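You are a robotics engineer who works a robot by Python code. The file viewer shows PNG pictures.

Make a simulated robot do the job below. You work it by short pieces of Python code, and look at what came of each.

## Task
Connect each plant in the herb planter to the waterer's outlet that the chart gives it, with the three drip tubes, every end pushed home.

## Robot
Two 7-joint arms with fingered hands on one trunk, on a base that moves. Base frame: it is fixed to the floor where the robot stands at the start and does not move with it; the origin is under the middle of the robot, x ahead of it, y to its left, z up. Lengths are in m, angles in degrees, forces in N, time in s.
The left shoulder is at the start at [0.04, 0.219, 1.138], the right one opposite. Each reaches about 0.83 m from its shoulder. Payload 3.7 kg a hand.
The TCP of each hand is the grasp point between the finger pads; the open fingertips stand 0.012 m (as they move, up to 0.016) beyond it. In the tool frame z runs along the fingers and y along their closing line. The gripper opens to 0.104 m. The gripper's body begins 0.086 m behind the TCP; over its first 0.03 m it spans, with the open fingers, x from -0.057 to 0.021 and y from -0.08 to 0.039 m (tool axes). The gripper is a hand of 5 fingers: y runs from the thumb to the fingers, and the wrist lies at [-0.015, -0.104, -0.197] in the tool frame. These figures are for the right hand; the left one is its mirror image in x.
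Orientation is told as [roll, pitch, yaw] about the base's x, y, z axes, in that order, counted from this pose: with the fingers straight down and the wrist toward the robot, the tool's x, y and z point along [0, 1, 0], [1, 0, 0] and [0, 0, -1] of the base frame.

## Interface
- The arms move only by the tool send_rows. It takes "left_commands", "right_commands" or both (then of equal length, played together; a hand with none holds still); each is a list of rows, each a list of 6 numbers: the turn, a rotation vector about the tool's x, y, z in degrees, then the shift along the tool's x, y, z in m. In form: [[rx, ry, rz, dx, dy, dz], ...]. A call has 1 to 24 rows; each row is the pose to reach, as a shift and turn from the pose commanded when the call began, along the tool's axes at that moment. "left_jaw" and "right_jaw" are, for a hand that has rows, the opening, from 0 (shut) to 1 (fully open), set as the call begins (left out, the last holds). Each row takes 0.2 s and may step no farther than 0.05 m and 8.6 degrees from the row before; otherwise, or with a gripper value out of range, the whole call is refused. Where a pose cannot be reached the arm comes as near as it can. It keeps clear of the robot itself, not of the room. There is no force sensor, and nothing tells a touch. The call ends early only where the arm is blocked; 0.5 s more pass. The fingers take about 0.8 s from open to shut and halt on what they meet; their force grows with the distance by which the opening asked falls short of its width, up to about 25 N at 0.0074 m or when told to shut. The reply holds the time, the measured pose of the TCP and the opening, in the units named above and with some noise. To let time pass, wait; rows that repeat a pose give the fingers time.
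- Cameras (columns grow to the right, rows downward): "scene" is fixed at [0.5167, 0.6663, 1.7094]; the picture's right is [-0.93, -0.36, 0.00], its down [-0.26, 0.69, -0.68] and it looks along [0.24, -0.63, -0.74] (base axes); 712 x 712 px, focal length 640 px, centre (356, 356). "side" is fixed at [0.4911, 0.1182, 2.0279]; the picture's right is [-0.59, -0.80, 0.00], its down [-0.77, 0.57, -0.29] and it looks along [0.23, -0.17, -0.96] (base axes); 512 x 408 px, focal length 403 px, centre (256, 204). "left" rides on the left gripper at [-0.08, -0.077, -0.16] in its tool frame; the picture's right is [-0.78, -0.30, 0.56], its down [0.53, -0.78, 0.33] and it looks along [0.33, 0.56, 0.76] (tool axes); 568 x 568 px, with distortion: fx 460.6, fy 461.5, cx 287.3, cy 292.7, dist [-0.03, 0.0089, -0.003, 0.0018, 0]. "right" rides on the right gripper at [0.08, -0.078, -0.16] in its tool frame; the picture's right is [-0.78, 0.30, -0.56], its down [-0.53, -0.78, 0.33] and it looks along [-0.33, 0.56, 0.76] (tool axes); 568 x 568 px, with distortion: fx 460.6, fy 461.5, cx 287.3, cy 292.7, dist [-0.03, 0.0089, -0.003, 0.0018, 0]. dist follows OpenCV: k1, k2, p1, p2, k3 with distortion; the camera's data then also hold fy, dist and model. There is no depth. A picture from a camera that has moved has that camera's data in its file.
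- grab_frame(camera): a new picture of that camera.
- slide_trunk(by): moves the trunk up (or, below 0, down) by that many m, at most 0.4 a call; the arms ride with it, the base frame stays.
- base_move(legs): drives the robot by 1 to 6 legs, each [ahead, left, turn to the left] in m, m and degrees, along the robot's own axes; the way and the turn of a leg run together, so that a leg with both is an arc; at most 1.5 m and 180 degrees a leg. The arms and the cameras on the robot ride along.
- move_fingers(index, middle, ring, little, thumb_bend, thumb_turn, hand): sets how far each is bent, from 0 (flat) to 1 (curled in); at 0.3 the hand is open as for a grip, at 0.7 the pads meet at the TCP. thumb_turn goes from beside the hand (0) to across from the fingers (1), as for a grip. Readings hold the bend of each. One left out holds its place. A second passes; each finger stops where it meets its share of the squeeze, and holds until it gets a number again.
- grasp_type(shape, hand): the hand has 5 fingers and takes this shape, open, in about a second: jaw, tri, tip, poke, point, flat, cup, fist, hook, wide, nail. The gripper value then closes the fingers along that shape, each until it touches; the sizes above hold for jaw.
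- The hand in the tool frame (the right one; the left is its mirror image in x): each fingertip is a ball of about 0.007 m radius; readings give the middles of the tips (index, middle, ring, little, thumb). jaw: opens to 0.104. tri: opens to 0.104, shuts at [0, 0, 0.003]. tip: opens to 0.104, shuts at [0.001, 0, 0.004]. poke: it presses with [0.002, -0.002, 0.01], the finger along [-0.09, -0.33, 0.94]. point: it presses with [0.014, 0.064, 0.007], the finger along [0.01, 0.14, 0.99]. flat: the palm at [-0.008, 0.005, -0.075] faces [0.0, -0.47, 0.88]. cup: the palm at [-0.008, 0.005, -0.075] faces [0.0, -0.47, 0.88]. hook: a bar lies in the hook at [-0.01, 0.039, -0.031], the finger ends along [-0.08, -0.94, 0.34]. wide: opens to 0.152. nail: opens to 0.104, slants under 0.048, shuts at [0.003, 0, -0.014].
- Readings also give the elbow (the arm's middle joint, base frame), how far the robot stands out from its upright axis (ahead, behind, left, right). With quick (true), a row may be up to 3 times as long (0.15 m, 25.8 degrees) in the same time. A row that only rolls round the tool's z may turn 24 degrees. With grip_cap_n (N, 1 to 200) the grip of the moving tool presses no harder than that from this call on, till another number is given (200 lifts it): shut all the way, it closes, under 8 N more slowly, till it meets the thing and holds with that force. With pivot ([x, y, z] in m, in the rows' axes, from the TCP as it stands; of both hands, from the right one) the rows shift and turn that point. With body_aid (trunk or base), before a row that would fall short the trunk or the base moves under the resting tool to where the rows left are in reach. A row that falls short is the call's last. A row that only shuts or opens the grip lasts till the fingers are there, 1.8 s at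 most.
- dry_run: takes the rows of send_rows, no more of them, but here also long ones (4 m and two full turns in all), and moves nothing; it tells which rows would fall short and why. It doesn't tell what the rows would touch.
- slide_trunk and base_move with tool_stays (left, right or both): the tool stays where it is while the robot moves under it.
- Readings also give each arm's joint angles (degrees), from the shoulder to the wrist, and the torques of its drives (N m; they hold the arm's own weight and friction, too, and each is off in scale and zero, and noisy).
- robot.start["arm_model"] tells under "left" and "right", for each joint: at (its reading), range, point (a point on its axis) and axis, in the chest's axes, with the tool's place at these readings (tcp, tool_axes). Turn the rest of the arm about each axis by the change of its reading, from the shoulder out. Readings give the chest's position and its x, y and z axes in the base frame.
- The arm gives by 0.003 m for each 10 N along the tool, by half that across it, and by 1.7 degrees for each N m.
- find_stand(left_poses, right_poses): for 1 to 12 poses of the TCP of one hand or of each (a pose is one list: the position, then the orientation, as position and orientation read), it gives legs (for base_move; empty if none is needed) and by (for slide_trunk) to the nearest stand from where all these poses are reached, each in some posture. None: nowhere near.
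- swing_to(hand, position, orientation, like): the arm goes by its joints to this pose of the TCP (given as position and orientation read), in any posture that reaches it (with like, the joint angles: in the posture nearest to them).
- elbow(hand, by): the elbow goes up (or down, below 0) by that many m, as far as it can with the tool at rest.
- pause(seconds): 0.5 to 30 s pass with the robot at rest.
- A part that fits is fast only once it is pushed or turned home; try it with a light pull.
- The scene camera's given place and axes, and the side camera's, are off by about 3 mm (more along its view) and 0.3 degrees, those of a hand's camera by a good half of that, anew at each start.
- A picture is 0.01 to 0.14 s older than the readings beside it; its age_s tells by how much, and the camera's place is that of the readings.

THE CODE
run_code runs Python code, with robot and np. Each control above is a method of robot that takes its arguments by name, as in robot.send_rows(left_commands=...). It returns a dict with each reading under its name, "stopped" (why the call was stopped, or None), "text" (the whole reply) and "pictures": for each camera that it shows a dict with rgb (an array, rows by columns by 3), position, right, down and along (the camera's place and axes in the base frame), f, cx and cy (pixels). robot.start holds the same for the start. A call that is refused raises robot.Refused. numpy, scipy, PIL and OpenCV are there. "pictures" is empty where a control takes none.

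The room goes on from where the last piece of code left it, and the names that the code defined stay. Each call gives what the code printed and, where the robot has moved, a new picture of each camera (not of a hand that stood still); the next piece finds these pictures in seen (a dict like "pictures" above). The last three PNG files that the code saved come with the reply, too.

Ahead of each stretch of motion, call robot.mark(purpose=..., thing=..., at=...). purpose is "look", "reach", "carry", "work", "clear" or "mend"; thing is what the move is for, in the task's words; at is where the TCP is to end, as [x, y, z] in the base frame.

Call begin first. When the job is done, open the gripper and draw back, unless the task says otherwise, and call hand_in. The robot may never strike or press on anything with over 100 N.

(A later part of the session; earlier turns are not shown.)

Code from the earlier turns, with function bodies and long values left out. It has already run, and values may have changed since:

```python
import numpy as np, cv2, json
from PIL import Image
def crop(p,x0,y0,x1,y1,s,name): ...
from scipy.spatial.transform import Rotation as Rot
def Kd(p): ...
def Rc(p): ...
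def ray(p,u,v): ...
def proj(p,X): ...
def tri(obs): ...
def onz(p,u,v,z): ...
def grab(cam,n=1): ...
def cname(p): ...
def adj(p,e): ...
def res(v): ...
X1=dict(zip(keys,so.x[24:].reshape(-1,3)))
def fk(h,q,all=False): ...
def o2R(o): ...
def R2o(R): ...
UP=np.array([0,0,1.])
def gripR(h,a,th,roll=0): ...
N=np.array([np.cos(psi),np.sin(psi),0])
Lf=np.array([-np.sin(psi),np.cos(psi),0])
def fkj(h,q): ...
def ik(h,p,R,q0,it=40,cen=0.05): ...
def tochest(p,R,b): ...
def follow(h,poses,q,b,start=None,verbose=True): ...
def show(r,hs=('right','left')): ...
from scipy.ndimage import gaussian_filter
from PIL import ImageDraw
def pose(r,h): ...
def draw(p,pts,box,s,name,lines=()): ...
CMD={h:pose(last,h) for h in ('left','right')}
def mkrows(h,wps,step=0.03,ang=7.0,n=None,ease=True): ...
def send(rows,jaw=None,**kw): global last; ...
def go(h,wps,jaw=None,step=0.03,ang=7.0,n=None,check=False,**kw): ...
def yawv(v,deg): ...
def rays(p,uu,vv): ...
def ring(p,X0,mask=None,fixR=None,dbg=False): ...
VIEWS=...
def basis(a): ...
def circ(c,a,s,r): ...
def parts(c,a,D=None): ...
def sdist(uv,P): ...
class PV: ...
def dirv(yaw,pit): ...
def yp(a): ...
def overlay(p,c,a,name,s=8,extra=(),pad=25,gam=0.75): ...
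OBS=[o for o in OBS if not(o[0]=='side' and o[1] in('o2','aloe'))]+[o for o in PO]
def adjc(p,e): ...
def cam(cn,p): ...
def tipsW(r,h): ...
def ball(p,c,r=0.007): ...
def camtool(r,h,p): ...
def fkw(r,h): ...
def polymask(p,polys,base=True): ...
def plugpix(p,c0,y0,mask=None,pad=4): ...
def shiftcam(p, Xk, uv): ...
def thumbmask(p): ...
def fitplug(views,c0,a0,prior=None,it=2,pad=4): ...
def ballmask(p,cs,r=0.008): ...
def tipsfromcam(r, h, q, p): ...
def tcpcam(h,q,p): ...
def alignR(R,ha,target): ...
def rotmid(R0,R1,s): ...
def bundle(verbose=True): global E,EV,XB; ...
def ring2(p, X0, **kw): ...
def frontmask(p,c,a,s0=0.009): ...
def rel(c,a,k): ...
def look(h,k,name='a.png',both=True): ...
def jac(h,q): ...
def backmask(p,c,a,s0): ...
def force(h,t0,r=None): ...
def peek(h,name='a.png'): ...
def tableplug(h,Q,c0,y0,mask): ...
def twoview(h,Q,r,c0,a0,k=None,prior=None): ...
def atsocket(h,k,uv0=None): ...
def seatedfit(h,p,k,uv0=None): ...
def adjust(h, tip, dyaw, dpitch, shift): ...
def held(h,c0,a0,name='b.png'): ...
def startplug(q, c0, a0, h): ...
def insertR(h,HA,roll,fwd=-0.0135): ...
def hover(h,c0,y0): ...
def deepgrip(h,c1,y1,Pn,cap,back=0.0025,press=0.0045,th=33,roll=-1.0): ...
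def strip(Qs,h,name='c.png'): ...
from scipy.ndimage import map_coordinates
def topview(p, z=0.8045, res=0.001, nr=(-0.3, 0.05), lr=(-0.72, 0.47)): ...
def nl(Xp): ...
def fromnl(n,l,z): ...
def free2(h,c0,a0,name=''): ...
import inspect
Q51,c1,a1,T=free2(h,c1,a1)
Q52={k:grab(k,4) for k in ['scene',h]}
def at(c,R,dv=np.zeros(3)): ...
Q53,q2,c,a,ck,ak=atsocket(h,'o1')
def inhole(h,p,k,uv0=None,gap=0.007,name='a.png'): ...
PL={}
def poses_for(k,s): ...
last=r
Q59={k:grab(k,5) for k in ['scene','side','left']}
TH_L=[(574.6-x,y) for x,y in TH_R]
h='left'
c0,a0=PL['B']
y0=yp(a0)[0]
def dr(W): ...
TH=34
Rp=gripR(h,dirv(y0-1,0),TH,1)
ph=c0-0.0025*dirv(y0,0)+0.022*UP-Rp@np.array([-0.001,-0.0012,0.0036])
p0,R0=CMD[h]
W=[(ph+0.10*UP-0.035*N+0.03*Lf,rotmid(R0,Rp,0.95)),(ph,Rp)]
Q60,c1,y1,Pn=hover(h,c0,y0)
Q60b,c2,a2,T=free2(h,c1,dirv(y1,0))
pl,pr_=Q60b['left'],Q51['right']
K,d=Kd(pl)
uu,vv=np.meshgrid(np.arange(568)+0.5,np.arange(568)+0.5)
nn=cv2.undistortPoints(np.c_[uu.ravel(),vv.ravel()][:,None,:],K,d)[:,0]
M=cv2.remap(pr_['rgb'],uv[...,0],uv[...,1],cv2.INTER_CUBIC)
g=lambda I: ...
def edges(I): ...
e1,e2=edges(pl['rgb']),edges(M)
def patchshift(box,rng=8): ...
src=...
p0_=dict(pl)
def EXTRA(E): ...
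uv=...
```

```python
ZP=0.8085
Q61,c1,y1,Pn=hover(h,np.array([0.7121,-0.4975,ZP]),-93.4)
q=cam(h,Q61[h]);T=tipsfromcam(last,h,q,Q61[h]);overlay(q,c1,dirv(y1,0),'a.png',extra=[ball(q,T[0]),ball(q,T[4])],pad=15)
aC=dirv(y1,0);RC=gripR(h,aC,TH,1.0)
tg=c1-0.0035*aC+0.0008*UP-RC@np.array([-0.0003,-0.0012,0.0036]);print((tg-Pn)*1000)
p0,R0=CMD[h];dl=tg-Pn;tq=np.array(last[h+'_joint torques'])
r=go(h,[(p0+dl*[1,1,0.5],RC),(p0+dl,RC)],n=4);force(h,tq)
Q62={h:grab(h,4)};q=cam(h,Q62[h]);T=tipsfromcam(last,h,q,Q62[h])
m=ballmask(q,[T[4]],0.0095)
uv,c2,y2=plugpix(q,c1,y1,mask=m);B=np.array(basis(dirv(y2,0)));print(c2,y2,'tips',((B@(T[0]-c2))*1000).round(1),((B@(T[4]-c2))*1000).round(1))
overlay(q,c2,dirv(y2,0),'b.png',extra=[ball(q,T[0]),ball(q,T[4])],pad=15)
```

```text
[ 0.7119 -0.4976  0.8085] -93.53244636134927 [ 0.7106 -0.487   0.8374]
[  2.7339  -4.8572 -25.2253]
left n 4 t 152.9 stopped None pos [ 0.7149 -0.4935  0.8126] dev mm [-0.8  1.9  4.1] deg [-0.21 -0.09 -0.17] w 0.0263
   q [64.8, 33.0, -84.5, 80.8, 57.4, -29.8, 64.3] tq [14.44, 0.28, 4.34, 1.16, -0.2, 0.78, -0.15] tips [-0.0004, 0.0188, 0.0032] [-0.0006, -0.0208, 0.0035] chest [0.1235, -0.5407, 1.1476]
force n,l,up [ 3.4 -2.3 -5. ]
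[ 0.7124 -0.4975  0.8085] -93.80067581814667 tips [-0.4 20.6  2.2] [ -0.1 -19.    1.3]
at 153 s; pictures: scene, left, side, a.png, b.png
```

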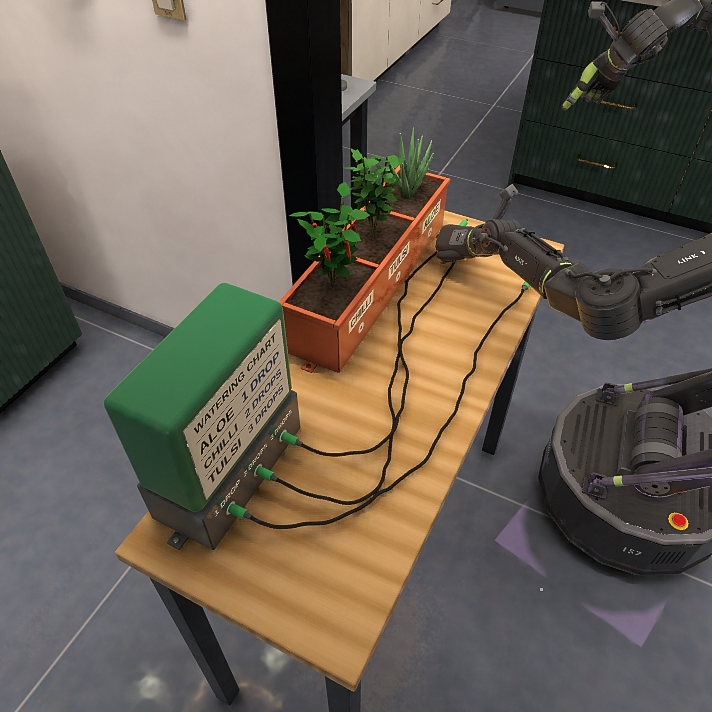

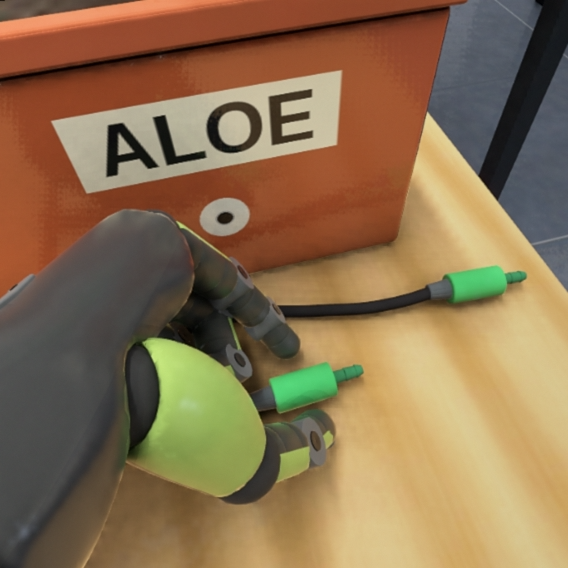

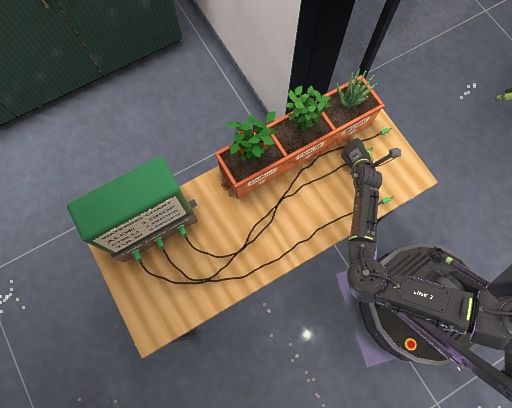

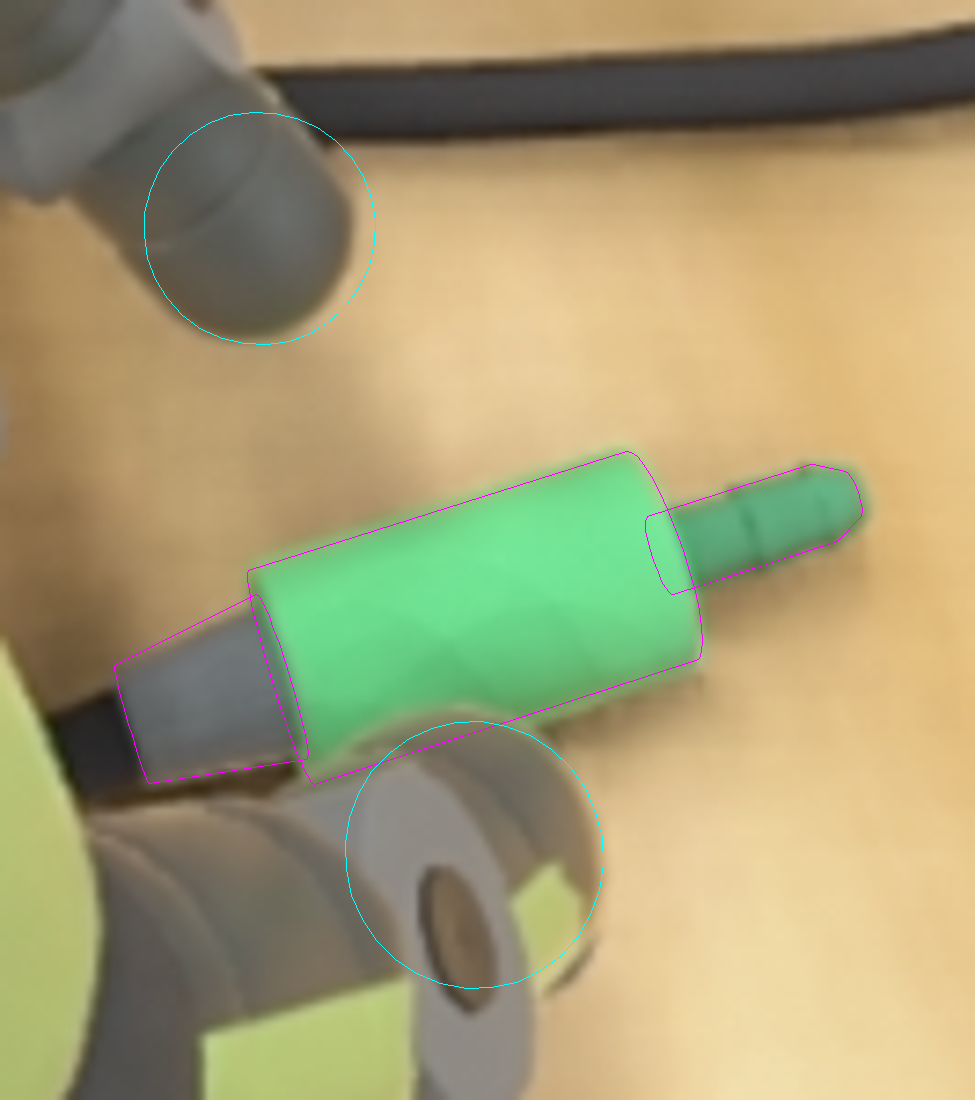

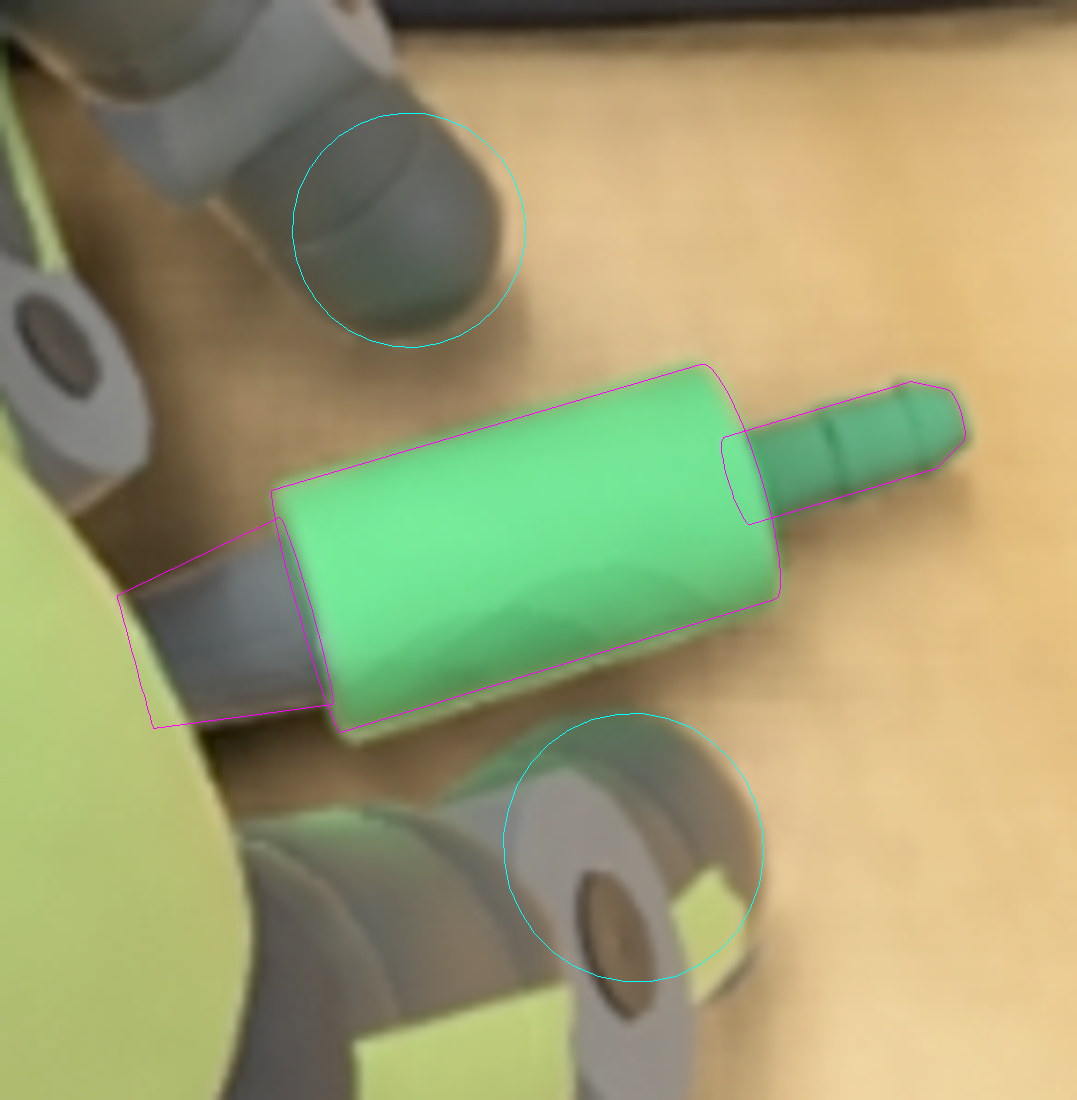

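```python
p0,R0=CMD[h];tq=np.array(last[h+'_joint torques'])
RC=gripR(h,aC,TH,-1.0);off=np.array([-0.0003,-0.0012,0.0036])
p1=p0+R0@off-RC@off-0.0012*aC
r=go(h,[(p1,RC)],jaw=0.0,n=2,grip_cap_n=1.5);force(h,tq)
p0,R0=CMD[h];r=go(h,[(p0-0.003*UP,R0)],n=2);force(h,tq)
def tchk(c1,y1,name):
    p=grab(h,4);q=cam(h,p);T=tipsfromcam(last,h,q,p)
    m=ballmask(q,[T[4]],0.009)&polymask(q,[TH_L])
    uv,c2,y2=plugpix(q,c1,y1,mask=m);B=np.array(basis(dirv(y2,0)));print(c2,y2,'tips',((B@(T[0]-c2))*1000).round(1),((B@(T[4]-c2))*1000).round(1))
    overlay(q,c2,dirv(y2,0),name,extra=[ball(q,T[0]),ball(q,T[4])],pad=15);return p,c2,y2
p63,c2,y2=tchk(c2,y2,'a.png')
```

```text
left n 2 t 153.8 stopped None pos [ 0.7156 -0.4935  0.812 ] dev mm [-0.3  0.7  3.5] deg [-0.01 -0.2  -0.17] w 0.0078
   q [65.9, 32.5, -85.1, 79.6, 61.4, -31.0, 62.0] tq [14.31, 0.84, 4.06, 1.84, -0.21, 0.34, -0.09] tips [-0.0005, 0.0125, 0.0055] [-0.0013, -0.0152, 0.0027] chest [0.1237, -0.5409, 1.1476]
force n,l,up [-3.2  1.6  1.4]
left n 2 t 154.3 stopped None pos [ 0.714  -0.4926  0.8121] dev mm [-1.9  1.6  6.6] deg [-0.01 -0.2  -0.17] w 0.0138
   q [65.8, 32.4, -85.1, 79.3, 61.4, -30.8, 61.9] tq [11.9, 0.29, 2.98, 1.71, -0.15, 0.06, -0.15] tips [-0.0017, 0.0118, 0.0036] [-0.0013, -0.0152, 0.0027] chest [0.1236, -0.5415, 1.148]
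force n,l,up [-2.5  0.  -2.2]
[ 0.7147 -0.4967  0.8085] -92.00406032721003 tips [ 0.4 13.5  0.9] [ -1.2 -13.4   1.7]
at 154 s; pictures: scene, left, side, a.png
```

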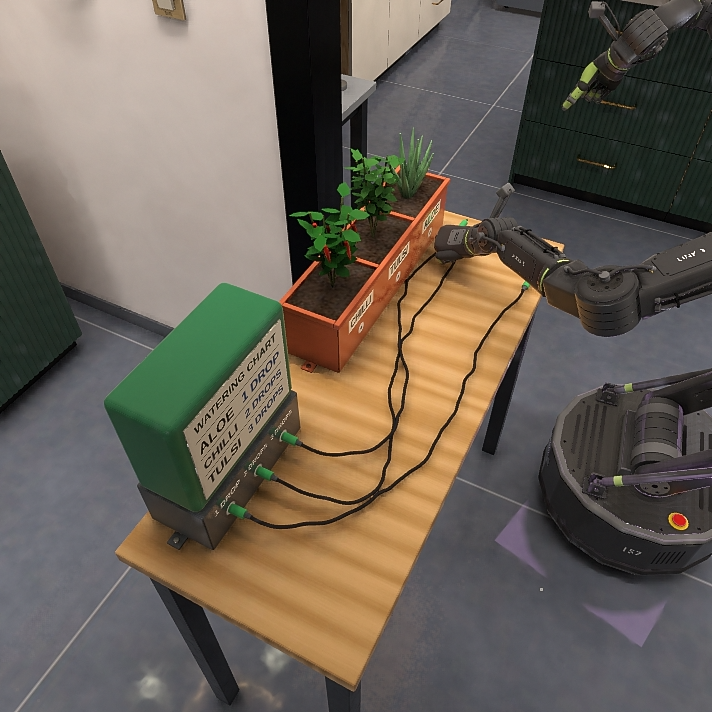

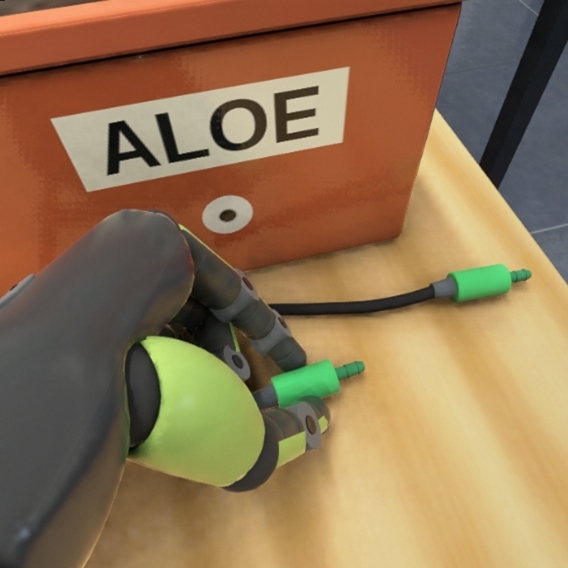

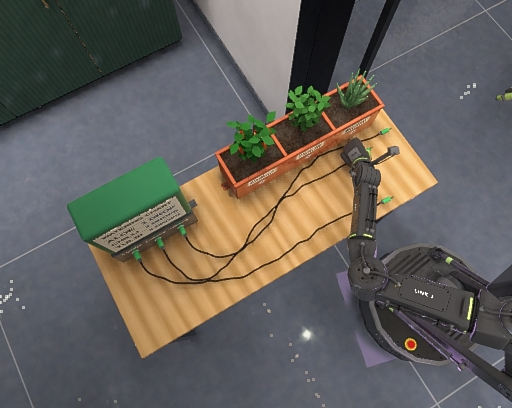

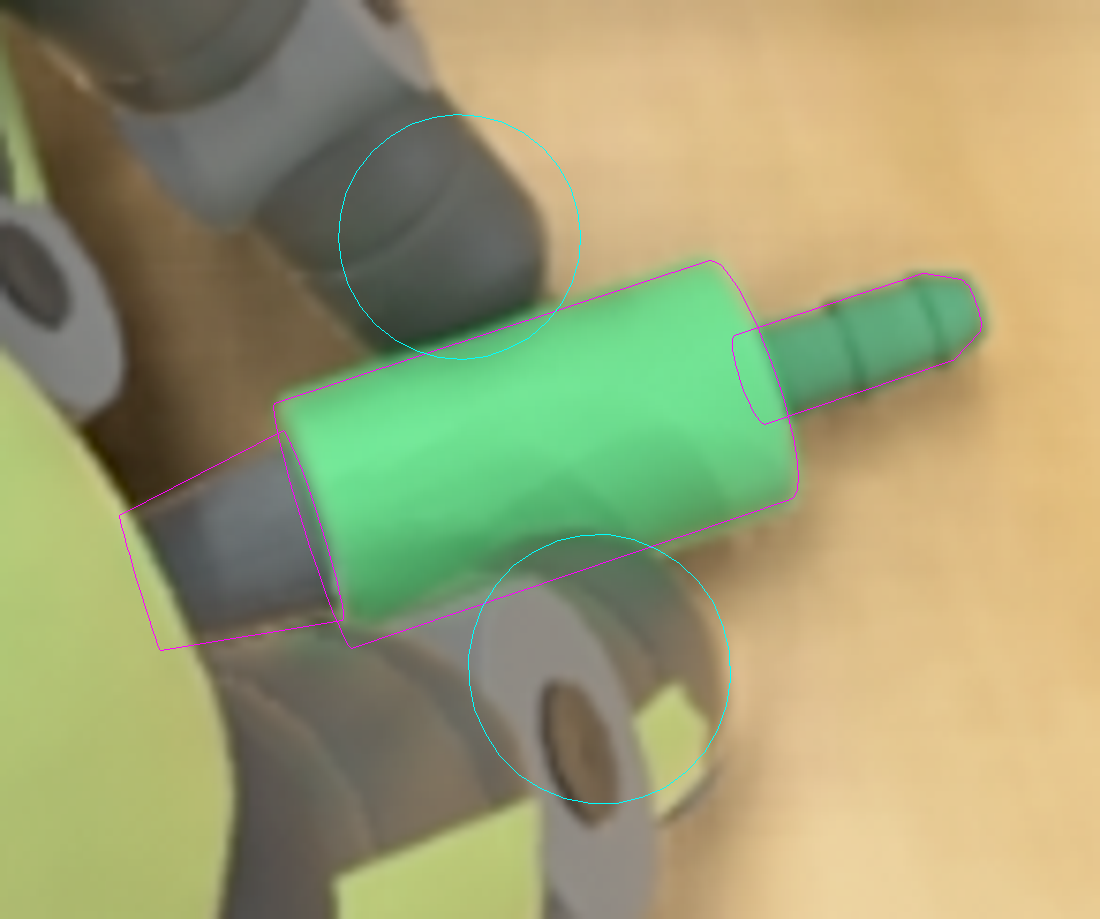

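```python
p0,R0=CMD[h]
robot.mark(purpose='carry',thing='drip tube from outlet 2 DROPS to the chilli inlet',at=[float(x) for x in XB['chilli']-0.036*N])
rows=np.array([np.r_[0,0,0,R0.T@(z*UP)] for z in (0,0,0.004,0.011,0.019,0.027)])
r=send({h:rows},{h:0.0},grip_cap_n=25)
def inair(c0,a0,name='a.png',n=3):
    p=grab(h,n);q=cam(h,p);T=tipsfromcam(last,h,q,p);Pn,Rn=tcpcam(h,q,p)
    m=polymask(q,[TH_L])&ballmask(q,[T[4]],0.009)
    mid=(T[0]+T[4])/2;yv=Rn[:,1]
    c0=startplug(q,c0,a0,h)
    c,a=fitplug([(q,m,1)],c0,a0,prior=lambda c,a:((c-mid)@yv-0.0005)/0.0003,it=3)
    B=np.array(basis(a));print('tips in plug frame (axial,left,up) mm',((B@(T[0]-c))*1000).round(1),((B@(T[4]-c))*1000).round(1))
    hc,ha=Rn.T@(c-Pn),Rn.T@a;print('in hand',hc*1000,ha)
    overlay(q,c,a,name,extra=[ball(q,T[0]),ball(q,T[4])],pad=15)
    return p,hc,ha
p64,HC,HA=inair(c2+0.021*UP,dirv(y2,0))
strip([p63,p64],h)
```

```text
left n 6 t 155.9 stopped None pos [ 0.7154 -0.4919  0.8343] dev mm [-0.5  2.3  1.8] deg [ 0.1  -0.01 -0.17] w 0.0105
   q [67.6, 33.5, -84.0, 81.9, 62.2, -33.9, 62.5] tq [16.87, 0.66, 5.98, 2.08, -0.11, 1.0, -0.08] tips [-0.0006, 0.0101, 0.0043] [0.0012, -0.0129, 0.0019] chest [0.1238, -0.5415, 1.1476]
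plug [ 0.7159 -0.4982  0.8294] yaw -98.0 pitch 4.8 sd [0.14 0.1  0.35 0.25 0.54] tip [ 0.7122 -0.5243  0.8316]
tips in plug frame (axial,left,up) mm [-1.4 10.4  3.4] [ -2.4 -12.8   4.8]
in hand [ 0.578  -0.324   7.6565] [-0.8711 -0.0748  0.4853]
at 156 s; pictures: scene, left, side, a.png, c.png
```

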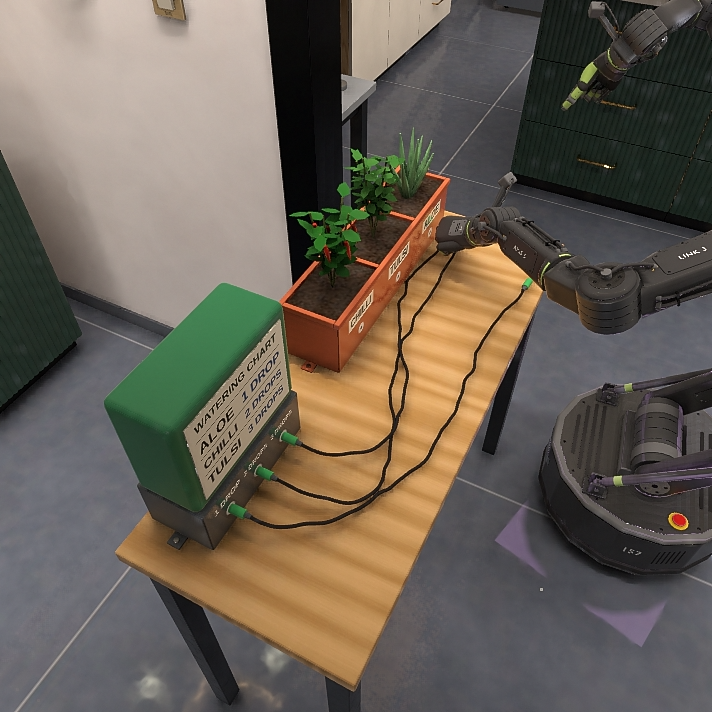

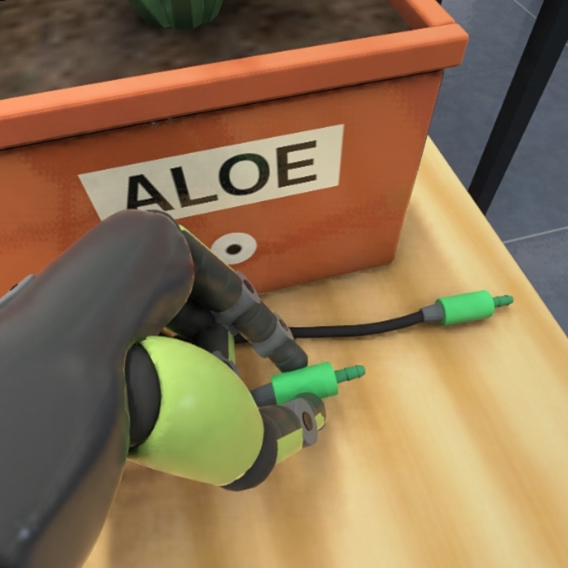

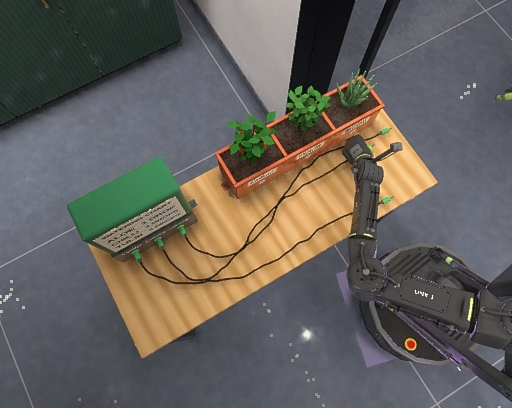

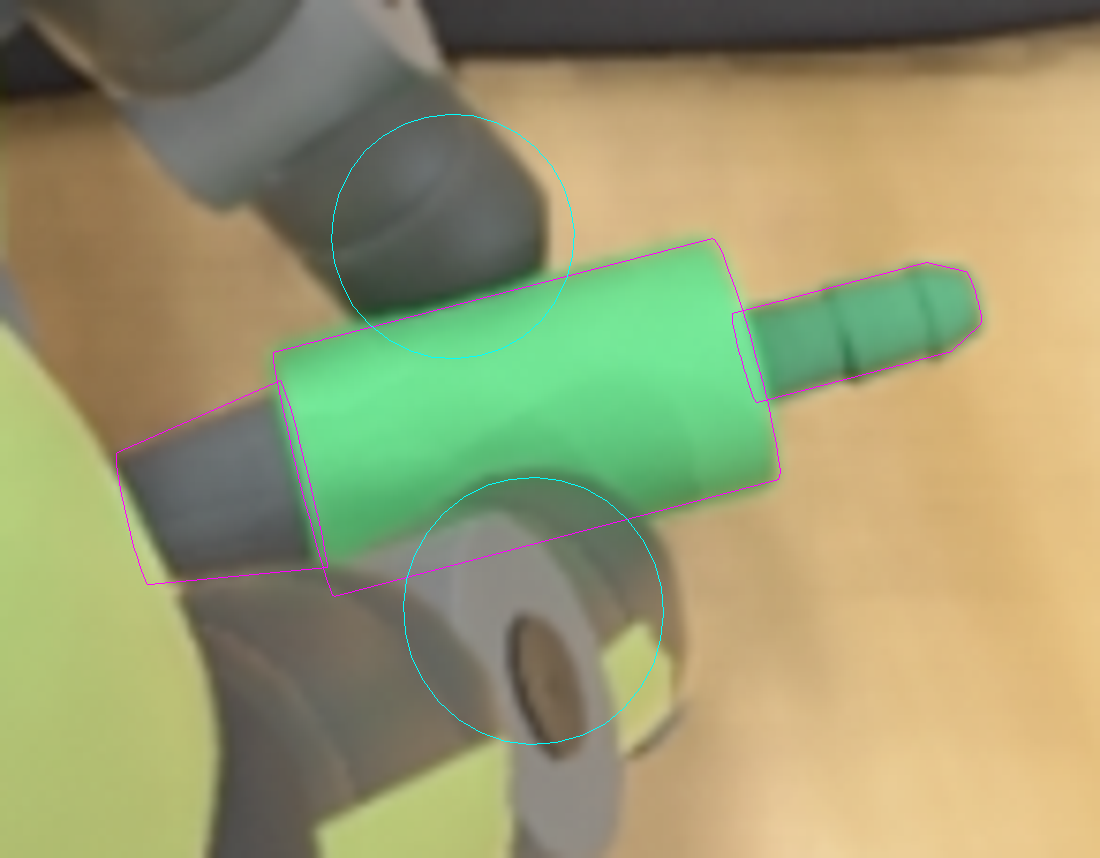

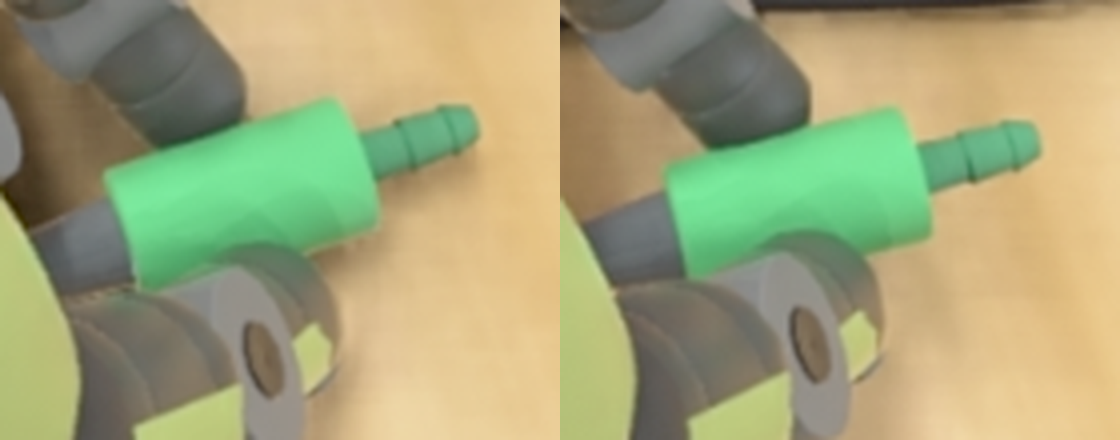

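```python
def mirror(p):
    return cv2.remap(p['rgb'],uvM[...,0],uvM[...,1],cv2.INTER_CUBIC,borderMode=cv2.BORDER_REPLICATE)
nn=cv2.undistortPoints(np.c_[uu.ravel()+3.0,vv.ravel()-2.2][:,None,:],K,d if not isinstance(d,dict) else Kd(pl)[1])[:,0]
uvM=cv2.projectPoints(np.c_[-nn[:,0],nn[:,1],np.ones(len(nn))],np.zeros(3),np.zeros(3),K,Kd(pl)[1])[0][:,0].reshape(568,568,2).astype(np.float32)-0.5
p65=grab(h,3)
strip([{'rgb':mirror(Q52['right'])},p64,{'rgb':mirror(Q53['right'])},p65],h)
print(last['left_fingertips'],last['left_bend'],p65['r'].keys())
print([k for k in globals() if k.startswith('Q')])
```

```text
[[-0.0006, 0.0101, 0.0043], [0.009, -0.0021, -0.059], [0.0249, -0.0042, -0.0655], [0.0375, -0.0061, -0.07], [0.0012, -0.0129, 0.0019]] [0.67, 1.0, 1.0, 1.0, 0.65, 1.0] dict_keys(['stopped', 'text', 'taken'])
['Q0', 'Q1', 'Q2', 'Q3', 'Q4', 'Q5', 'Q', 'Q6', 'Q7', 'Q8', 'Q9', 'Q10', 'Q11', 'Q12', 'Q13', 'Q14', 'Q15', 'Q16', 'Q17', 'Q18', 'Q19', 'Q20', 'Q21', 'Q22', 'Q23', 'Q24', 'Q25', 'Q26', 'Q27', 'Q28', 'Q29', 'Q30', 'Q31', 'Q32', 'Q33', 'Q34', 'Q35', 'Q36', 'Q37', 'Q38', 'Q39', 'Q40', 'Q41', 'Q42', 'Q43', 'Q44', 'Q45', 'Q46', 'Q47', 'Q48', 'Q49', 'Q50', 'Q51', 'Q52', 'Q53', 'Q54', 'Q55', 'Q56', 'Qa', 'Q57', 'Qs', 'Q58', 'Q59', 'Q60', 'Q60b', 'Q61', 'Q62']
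at 156 s; pictures: c.png
```

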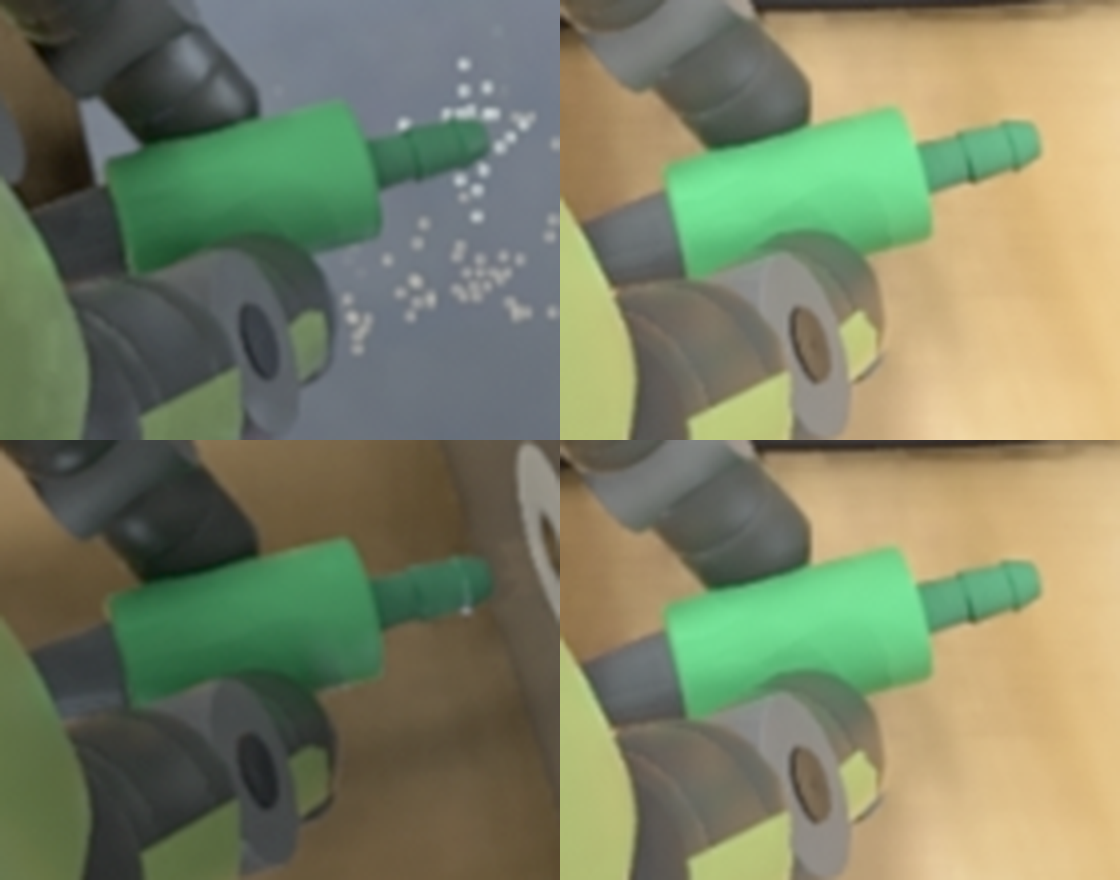

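```python
def inair(c0,a0,name='a.png',n=3,upoff=0.0015,q=None,p=None):
    p=p or grab(h,n);q=q or cam(h,p);T=tipsfromcam(last,h,q,p);Pn,Rn=tcpcam(h,q,p)
    m=polymask(q,[TH_L])&ballmask(q,[T[4]],0.009)
    mid=(T[0]+T[4])/2;dn=Rn@np.array([np.sin(np.radians(TH)),0,np.cos(np.radians(TH))])
    c0=startplug(q,c0,a0,h)
    c,a=fitplug([(q,m,1)],c0,a0,prior=lambda c,a:((c-mid)@dn-upoff)/0.00005,it=3)
    B=np.array(basis(a));print('tips in plug frame (axial,left,up) mm',((B@(T[0]-c))*1000).round(1),((B@(T[4]-c))*1000).round(1))
    hc,ha=Rn.T@(c-Pn),Rn.T@a;print('in hand',hc*1000,ha)
    overlay(q,c,a,name,extra=[ball(q,T[0]),ball(q,T[4])],pad=15)
    return p,hc,ha
_,HC,HA=inair(np.array([0.7155,-0.4978,0.8315]),dirv(-97.5,2),p=p65)
def unbias(ha,deg=2.5): return Rot.from_rotvec(np.radians(deg)*np.array([0,1,0])).as_matrix()@ha
print(HA,unbias(HA))
HA=unbias(HA)
RI=insertR(h,HA,-13)
p0,R0=CMD[h]
def atn(n,l,z,s): 
    R=rotmid(R0,RI,s);return (fromnl(n,l,z)-R@HC,R)
W1=[atn(-0.100,-0.392,0.866,0.28),atn(-0.103,-0.32,0.888,0.72),atn(-0.075,-0.22,0.893,0.97)]
rows=mkrows(h,W1,0.016,5.5);print(len(rows))
r=send({h:rows})
Q66={k:grab(k,3) for k in ['scene','side',h]}
Image.fromarray(np.vstack([topview(cam(k,Q66[k]))[0] for k in ['side','scene']])).save('b.png')
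strip([p65,Q66[h]],h)
```

```text
plug [ 0.7149 -0.4975  0.8318] yaw -97.0 pitch 2.4 sd [0.03 0.04 0.05 0.18 0.38] tip [ 0.7117 -0.5238  0.8329]
tips in plug frame (axial,left,up) mm [-0.9 11.4  0.9] [ -2.4 -11.7   2.3]
in hand [-0.282  -1.3597  5.3303] [-0.8517 -0.0559  0.521 ]
[-0.8517 -0.0559  0.521 ] [-0.8282 -0.0559  0.5577]
plug pitch by hand (np.float64(-6.300000000000002), np.float64(-2.454410485337256)) cam fwd -0.01349980357984236
23
left n 23 t 161.1 stopped None pos [ 0.7252 -0.298   0.8986] dev mm [0.3 1.1 1.6] deg [ 0.32 -0.07  0.04] w 0.0104
   q [64.7, 36.9, -65.8, 93.5, 32.7, -98.2, 142.8] tq [15.4, 0.85, 4.73, 2.27, -0.76, -0.01, 0.01] tips [-0.0027, 0.0094, 0.0045] [-0.0026, -0.0133, 0.003] chest [0.1241, -0.5407, 1.1465]
at 161 s; pictures: scene, left, side, a.png, b.png, c.png
```

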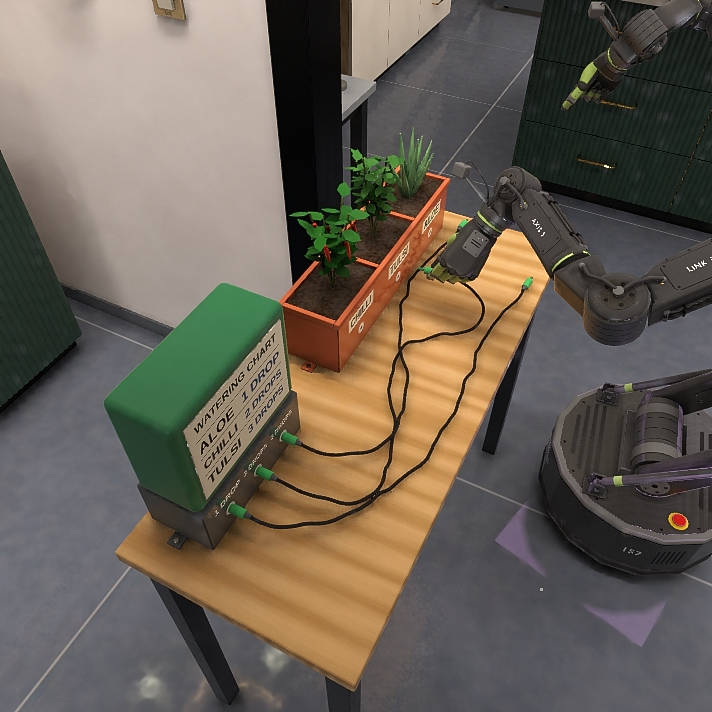

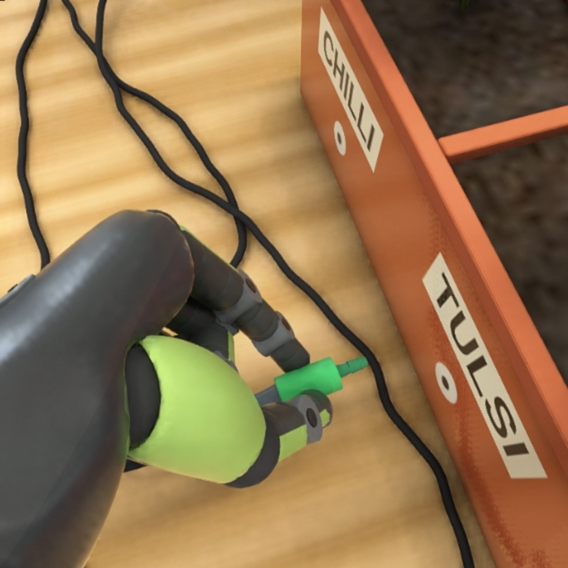

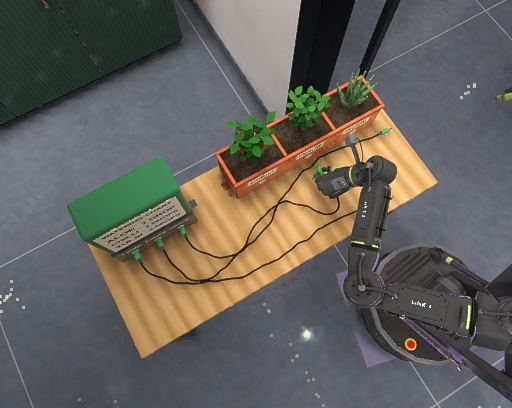

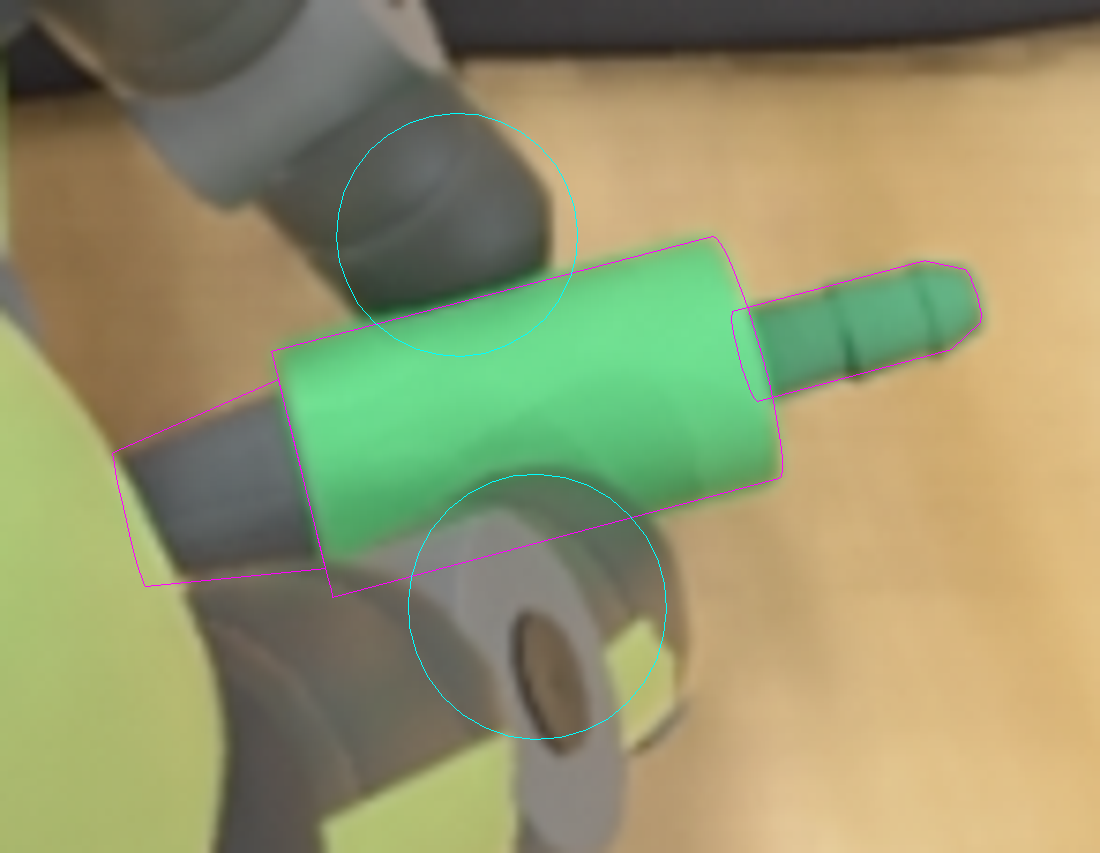

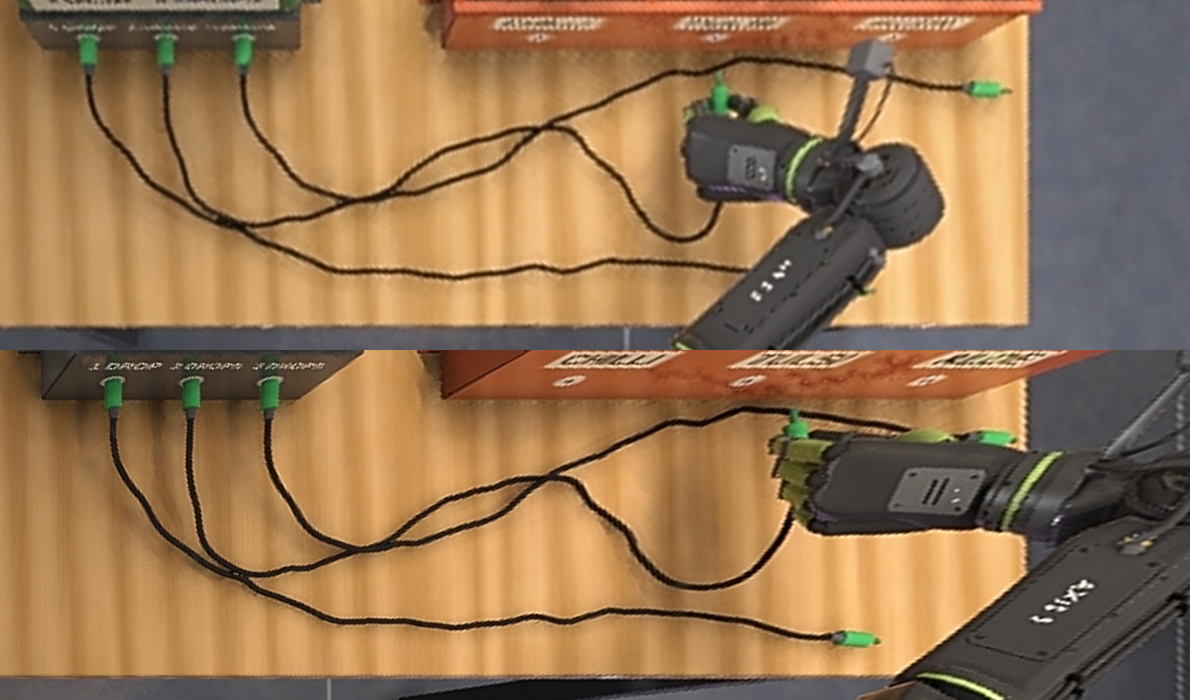

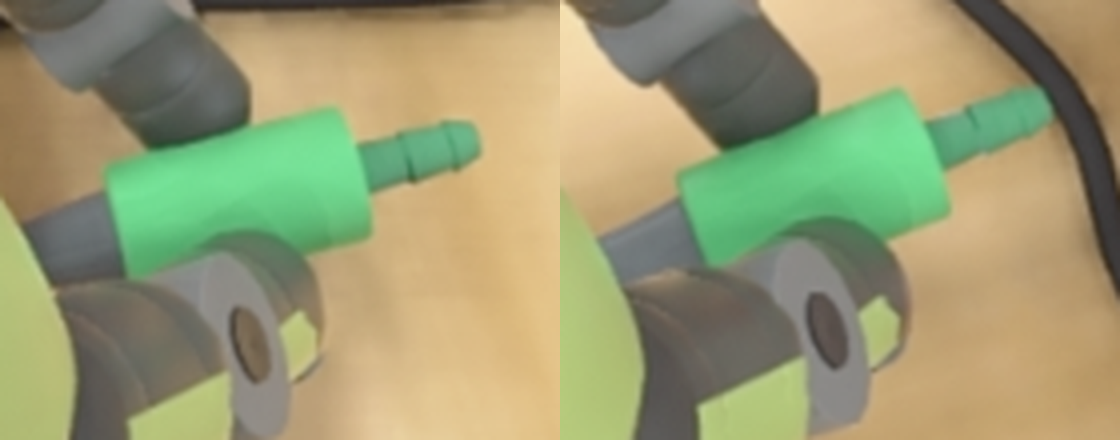

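```python
W2=[(fromnl(-0.062,-0.13,0.884)-RI@HC,RI),(fromnl(-0.052,-0.068,0.854)-RI@HC,RI),(XB['chilli']-0.040*N-RI@HC,RI)]
rows=mkrows(h,W2,0.016,5.5);print(len(rows))
r=send({h:rows})
def atsock2(k,upoff=0.0015,fix=True):
    Q={kk:grab(kk,4) for kk in ['scene','side',h]};p=Q[h]
    q=cam(h,p);q2=shiftcam(q,XB[k],ring2(q,XB[k]));print('cam shift',((q2['position']-q['position'])*1000).round(2))
    Pn,Rn=tcpcam(h,q2,p);c0,a0=Pn+Rn@HC,Rn@HA
    _,hc,ha=inair(c0,a0,q=q2,p=p,upoff=upoff,name=None);c,a=Pn+Rn@hc,Rn@ha;rel(c,a,k)
    overlay(q2,c,a,'a.png',extra=[circ(XB[k],N,0,0.011),circ(XB[k],N,0,0.0035)],pad=15)
    qs,qd=cam('scene',Q['scene']),cam('side',Q['side'])
    ims=[np.array(overlay(x,c,a,None,extra=[circ(XB[k],N,0,0.011)],pad=8,s=14).resize((600,500))) for x in (qs,qd)]
    Image.fromarray(np.hstack(ims)).save('b.png')
    return Q,q2,c,a
Q67,q2,c,a=atsock2('chilli')
```

```text
14
left n 14 t 165.1 stopped None pos [ 0.7758 -0.1431  0.8517] dev mm [-1.4  1.3  0.5] deg [ 0.03 -0.1   0.07] w 0.0
   q [62.7, 43.4, -63.7, 69.7, 35.2, -75.1, 127.4] tq [16.33, 3.07, 4.62, 1.98, -0.65, 0.27, -0.01] tips [-0.0034, -0.0049, 0.0011] [0.0066, 0.0017, 0.0003] chest [0.1237, -0.5406, 1.1489]
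cam shift [2.27 0.34 0.7 ]
plug [ 0.7829 -0.1365  0.8482] yaw -22.1 pitch 4.8 sd [0.41 0.29 0.08 1.6  4.66] tip [ 0.8074 -0.1464  0.8505]
tips in plug frame (axial,left,up) mm [  1.6 -11.    6.5] [-9.2 -8.8  1.6]
in hand [-3.6384  6.9797  6.0431] [-0.8112 -0.3436  0.4731]
tip-hole (n,left,up) mm [-12.88   3.5    3.24] centre [-38.29  10.68   1.01] yaw,pitch [-15.8   4.8]
at 166 s; pictures: scene, left, side, a.png, b.png
```

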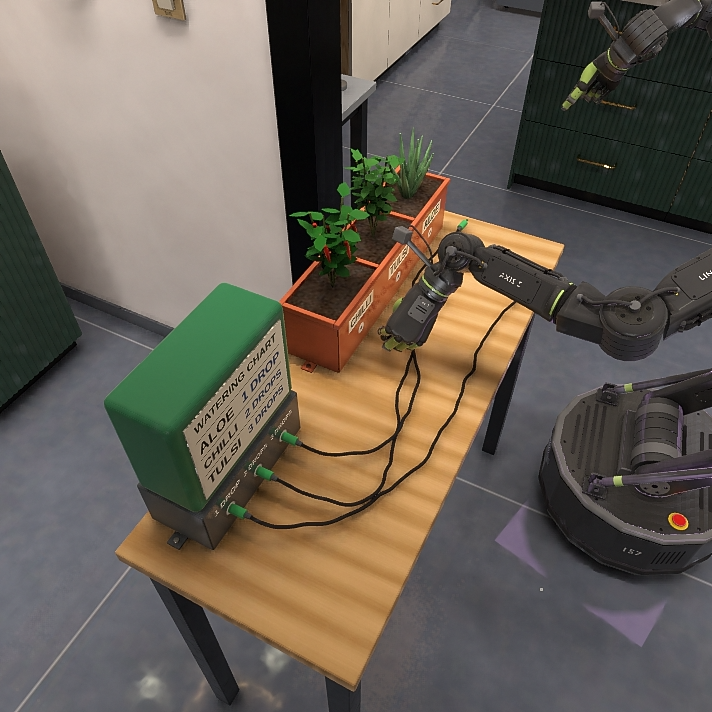

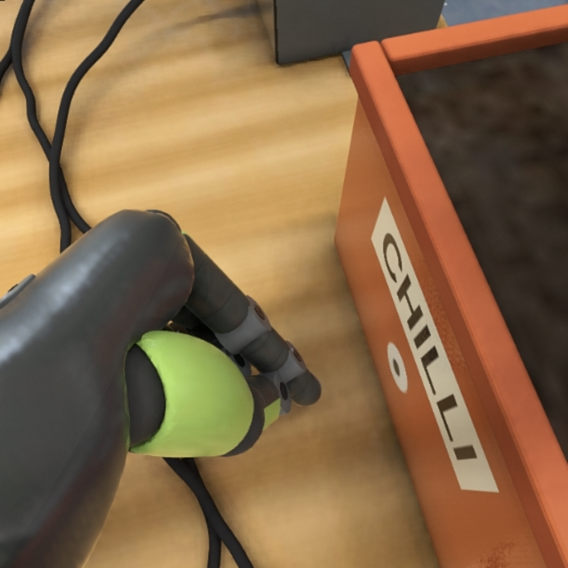

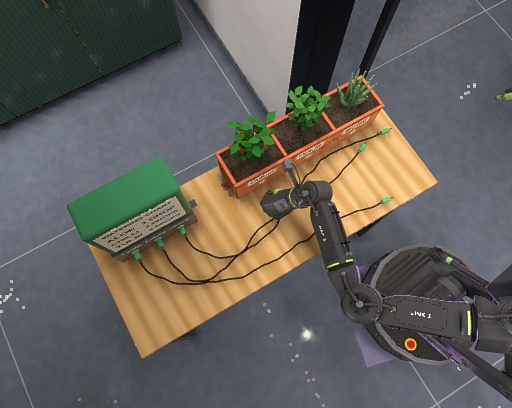

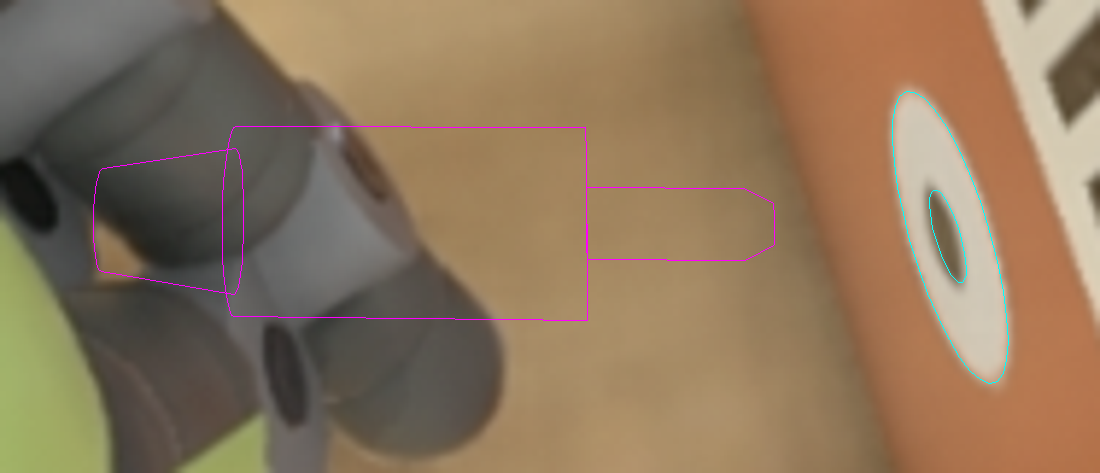

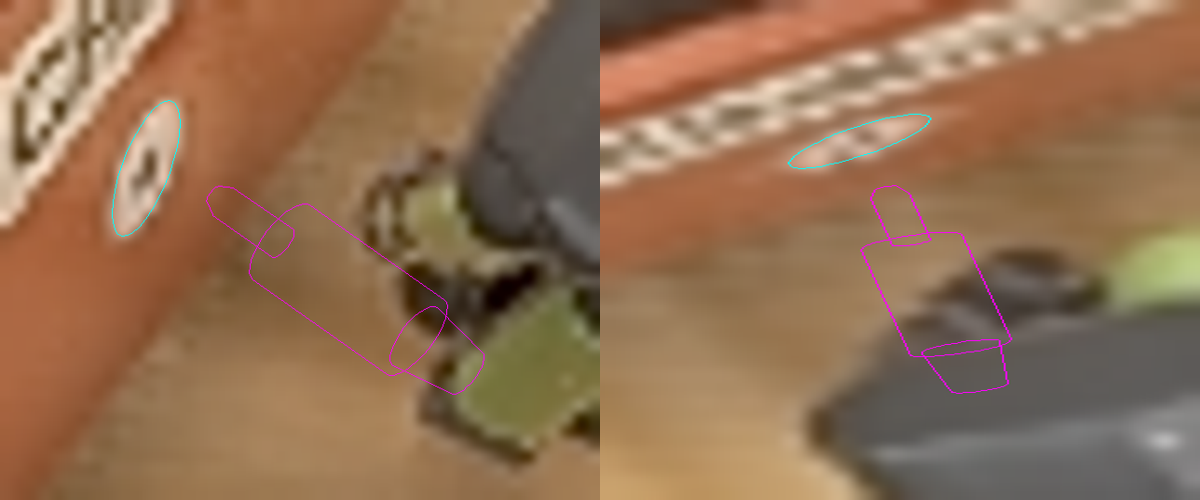

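```python
ims=[]
for i in range(28,50):
    Qx=globals()['Q%d'%i]
    p=Qx.get('right') if isinstance(Qx,dict) and 'rgb' not in Qx else Qx
    if p is None: continue
    im=Image.fromarray((255*(p['rgb']/255.)**0.7).astype(np.uint8)).crop((170,270,390,480)).resize((264,252),Image.LANCZOS)
    ImageDraw.Draw(im).text((3,3),str(i),fill=(255,255,0));ims.append(np.array(im))
while len(ims)%5:ims.append(ims[0]*0)
Image.fromarray(np.vstack([np.hstack(ims[i:i+5]) for i in range(0,len(ims),5)])).save('a.png')
Image.fromarray(np.vstack([topview(cam(k,Q67[k]))[0] for k in ['side','scene']])).save('b.png')
```

```text
at 166 s; pictures: a.png, b.png
```

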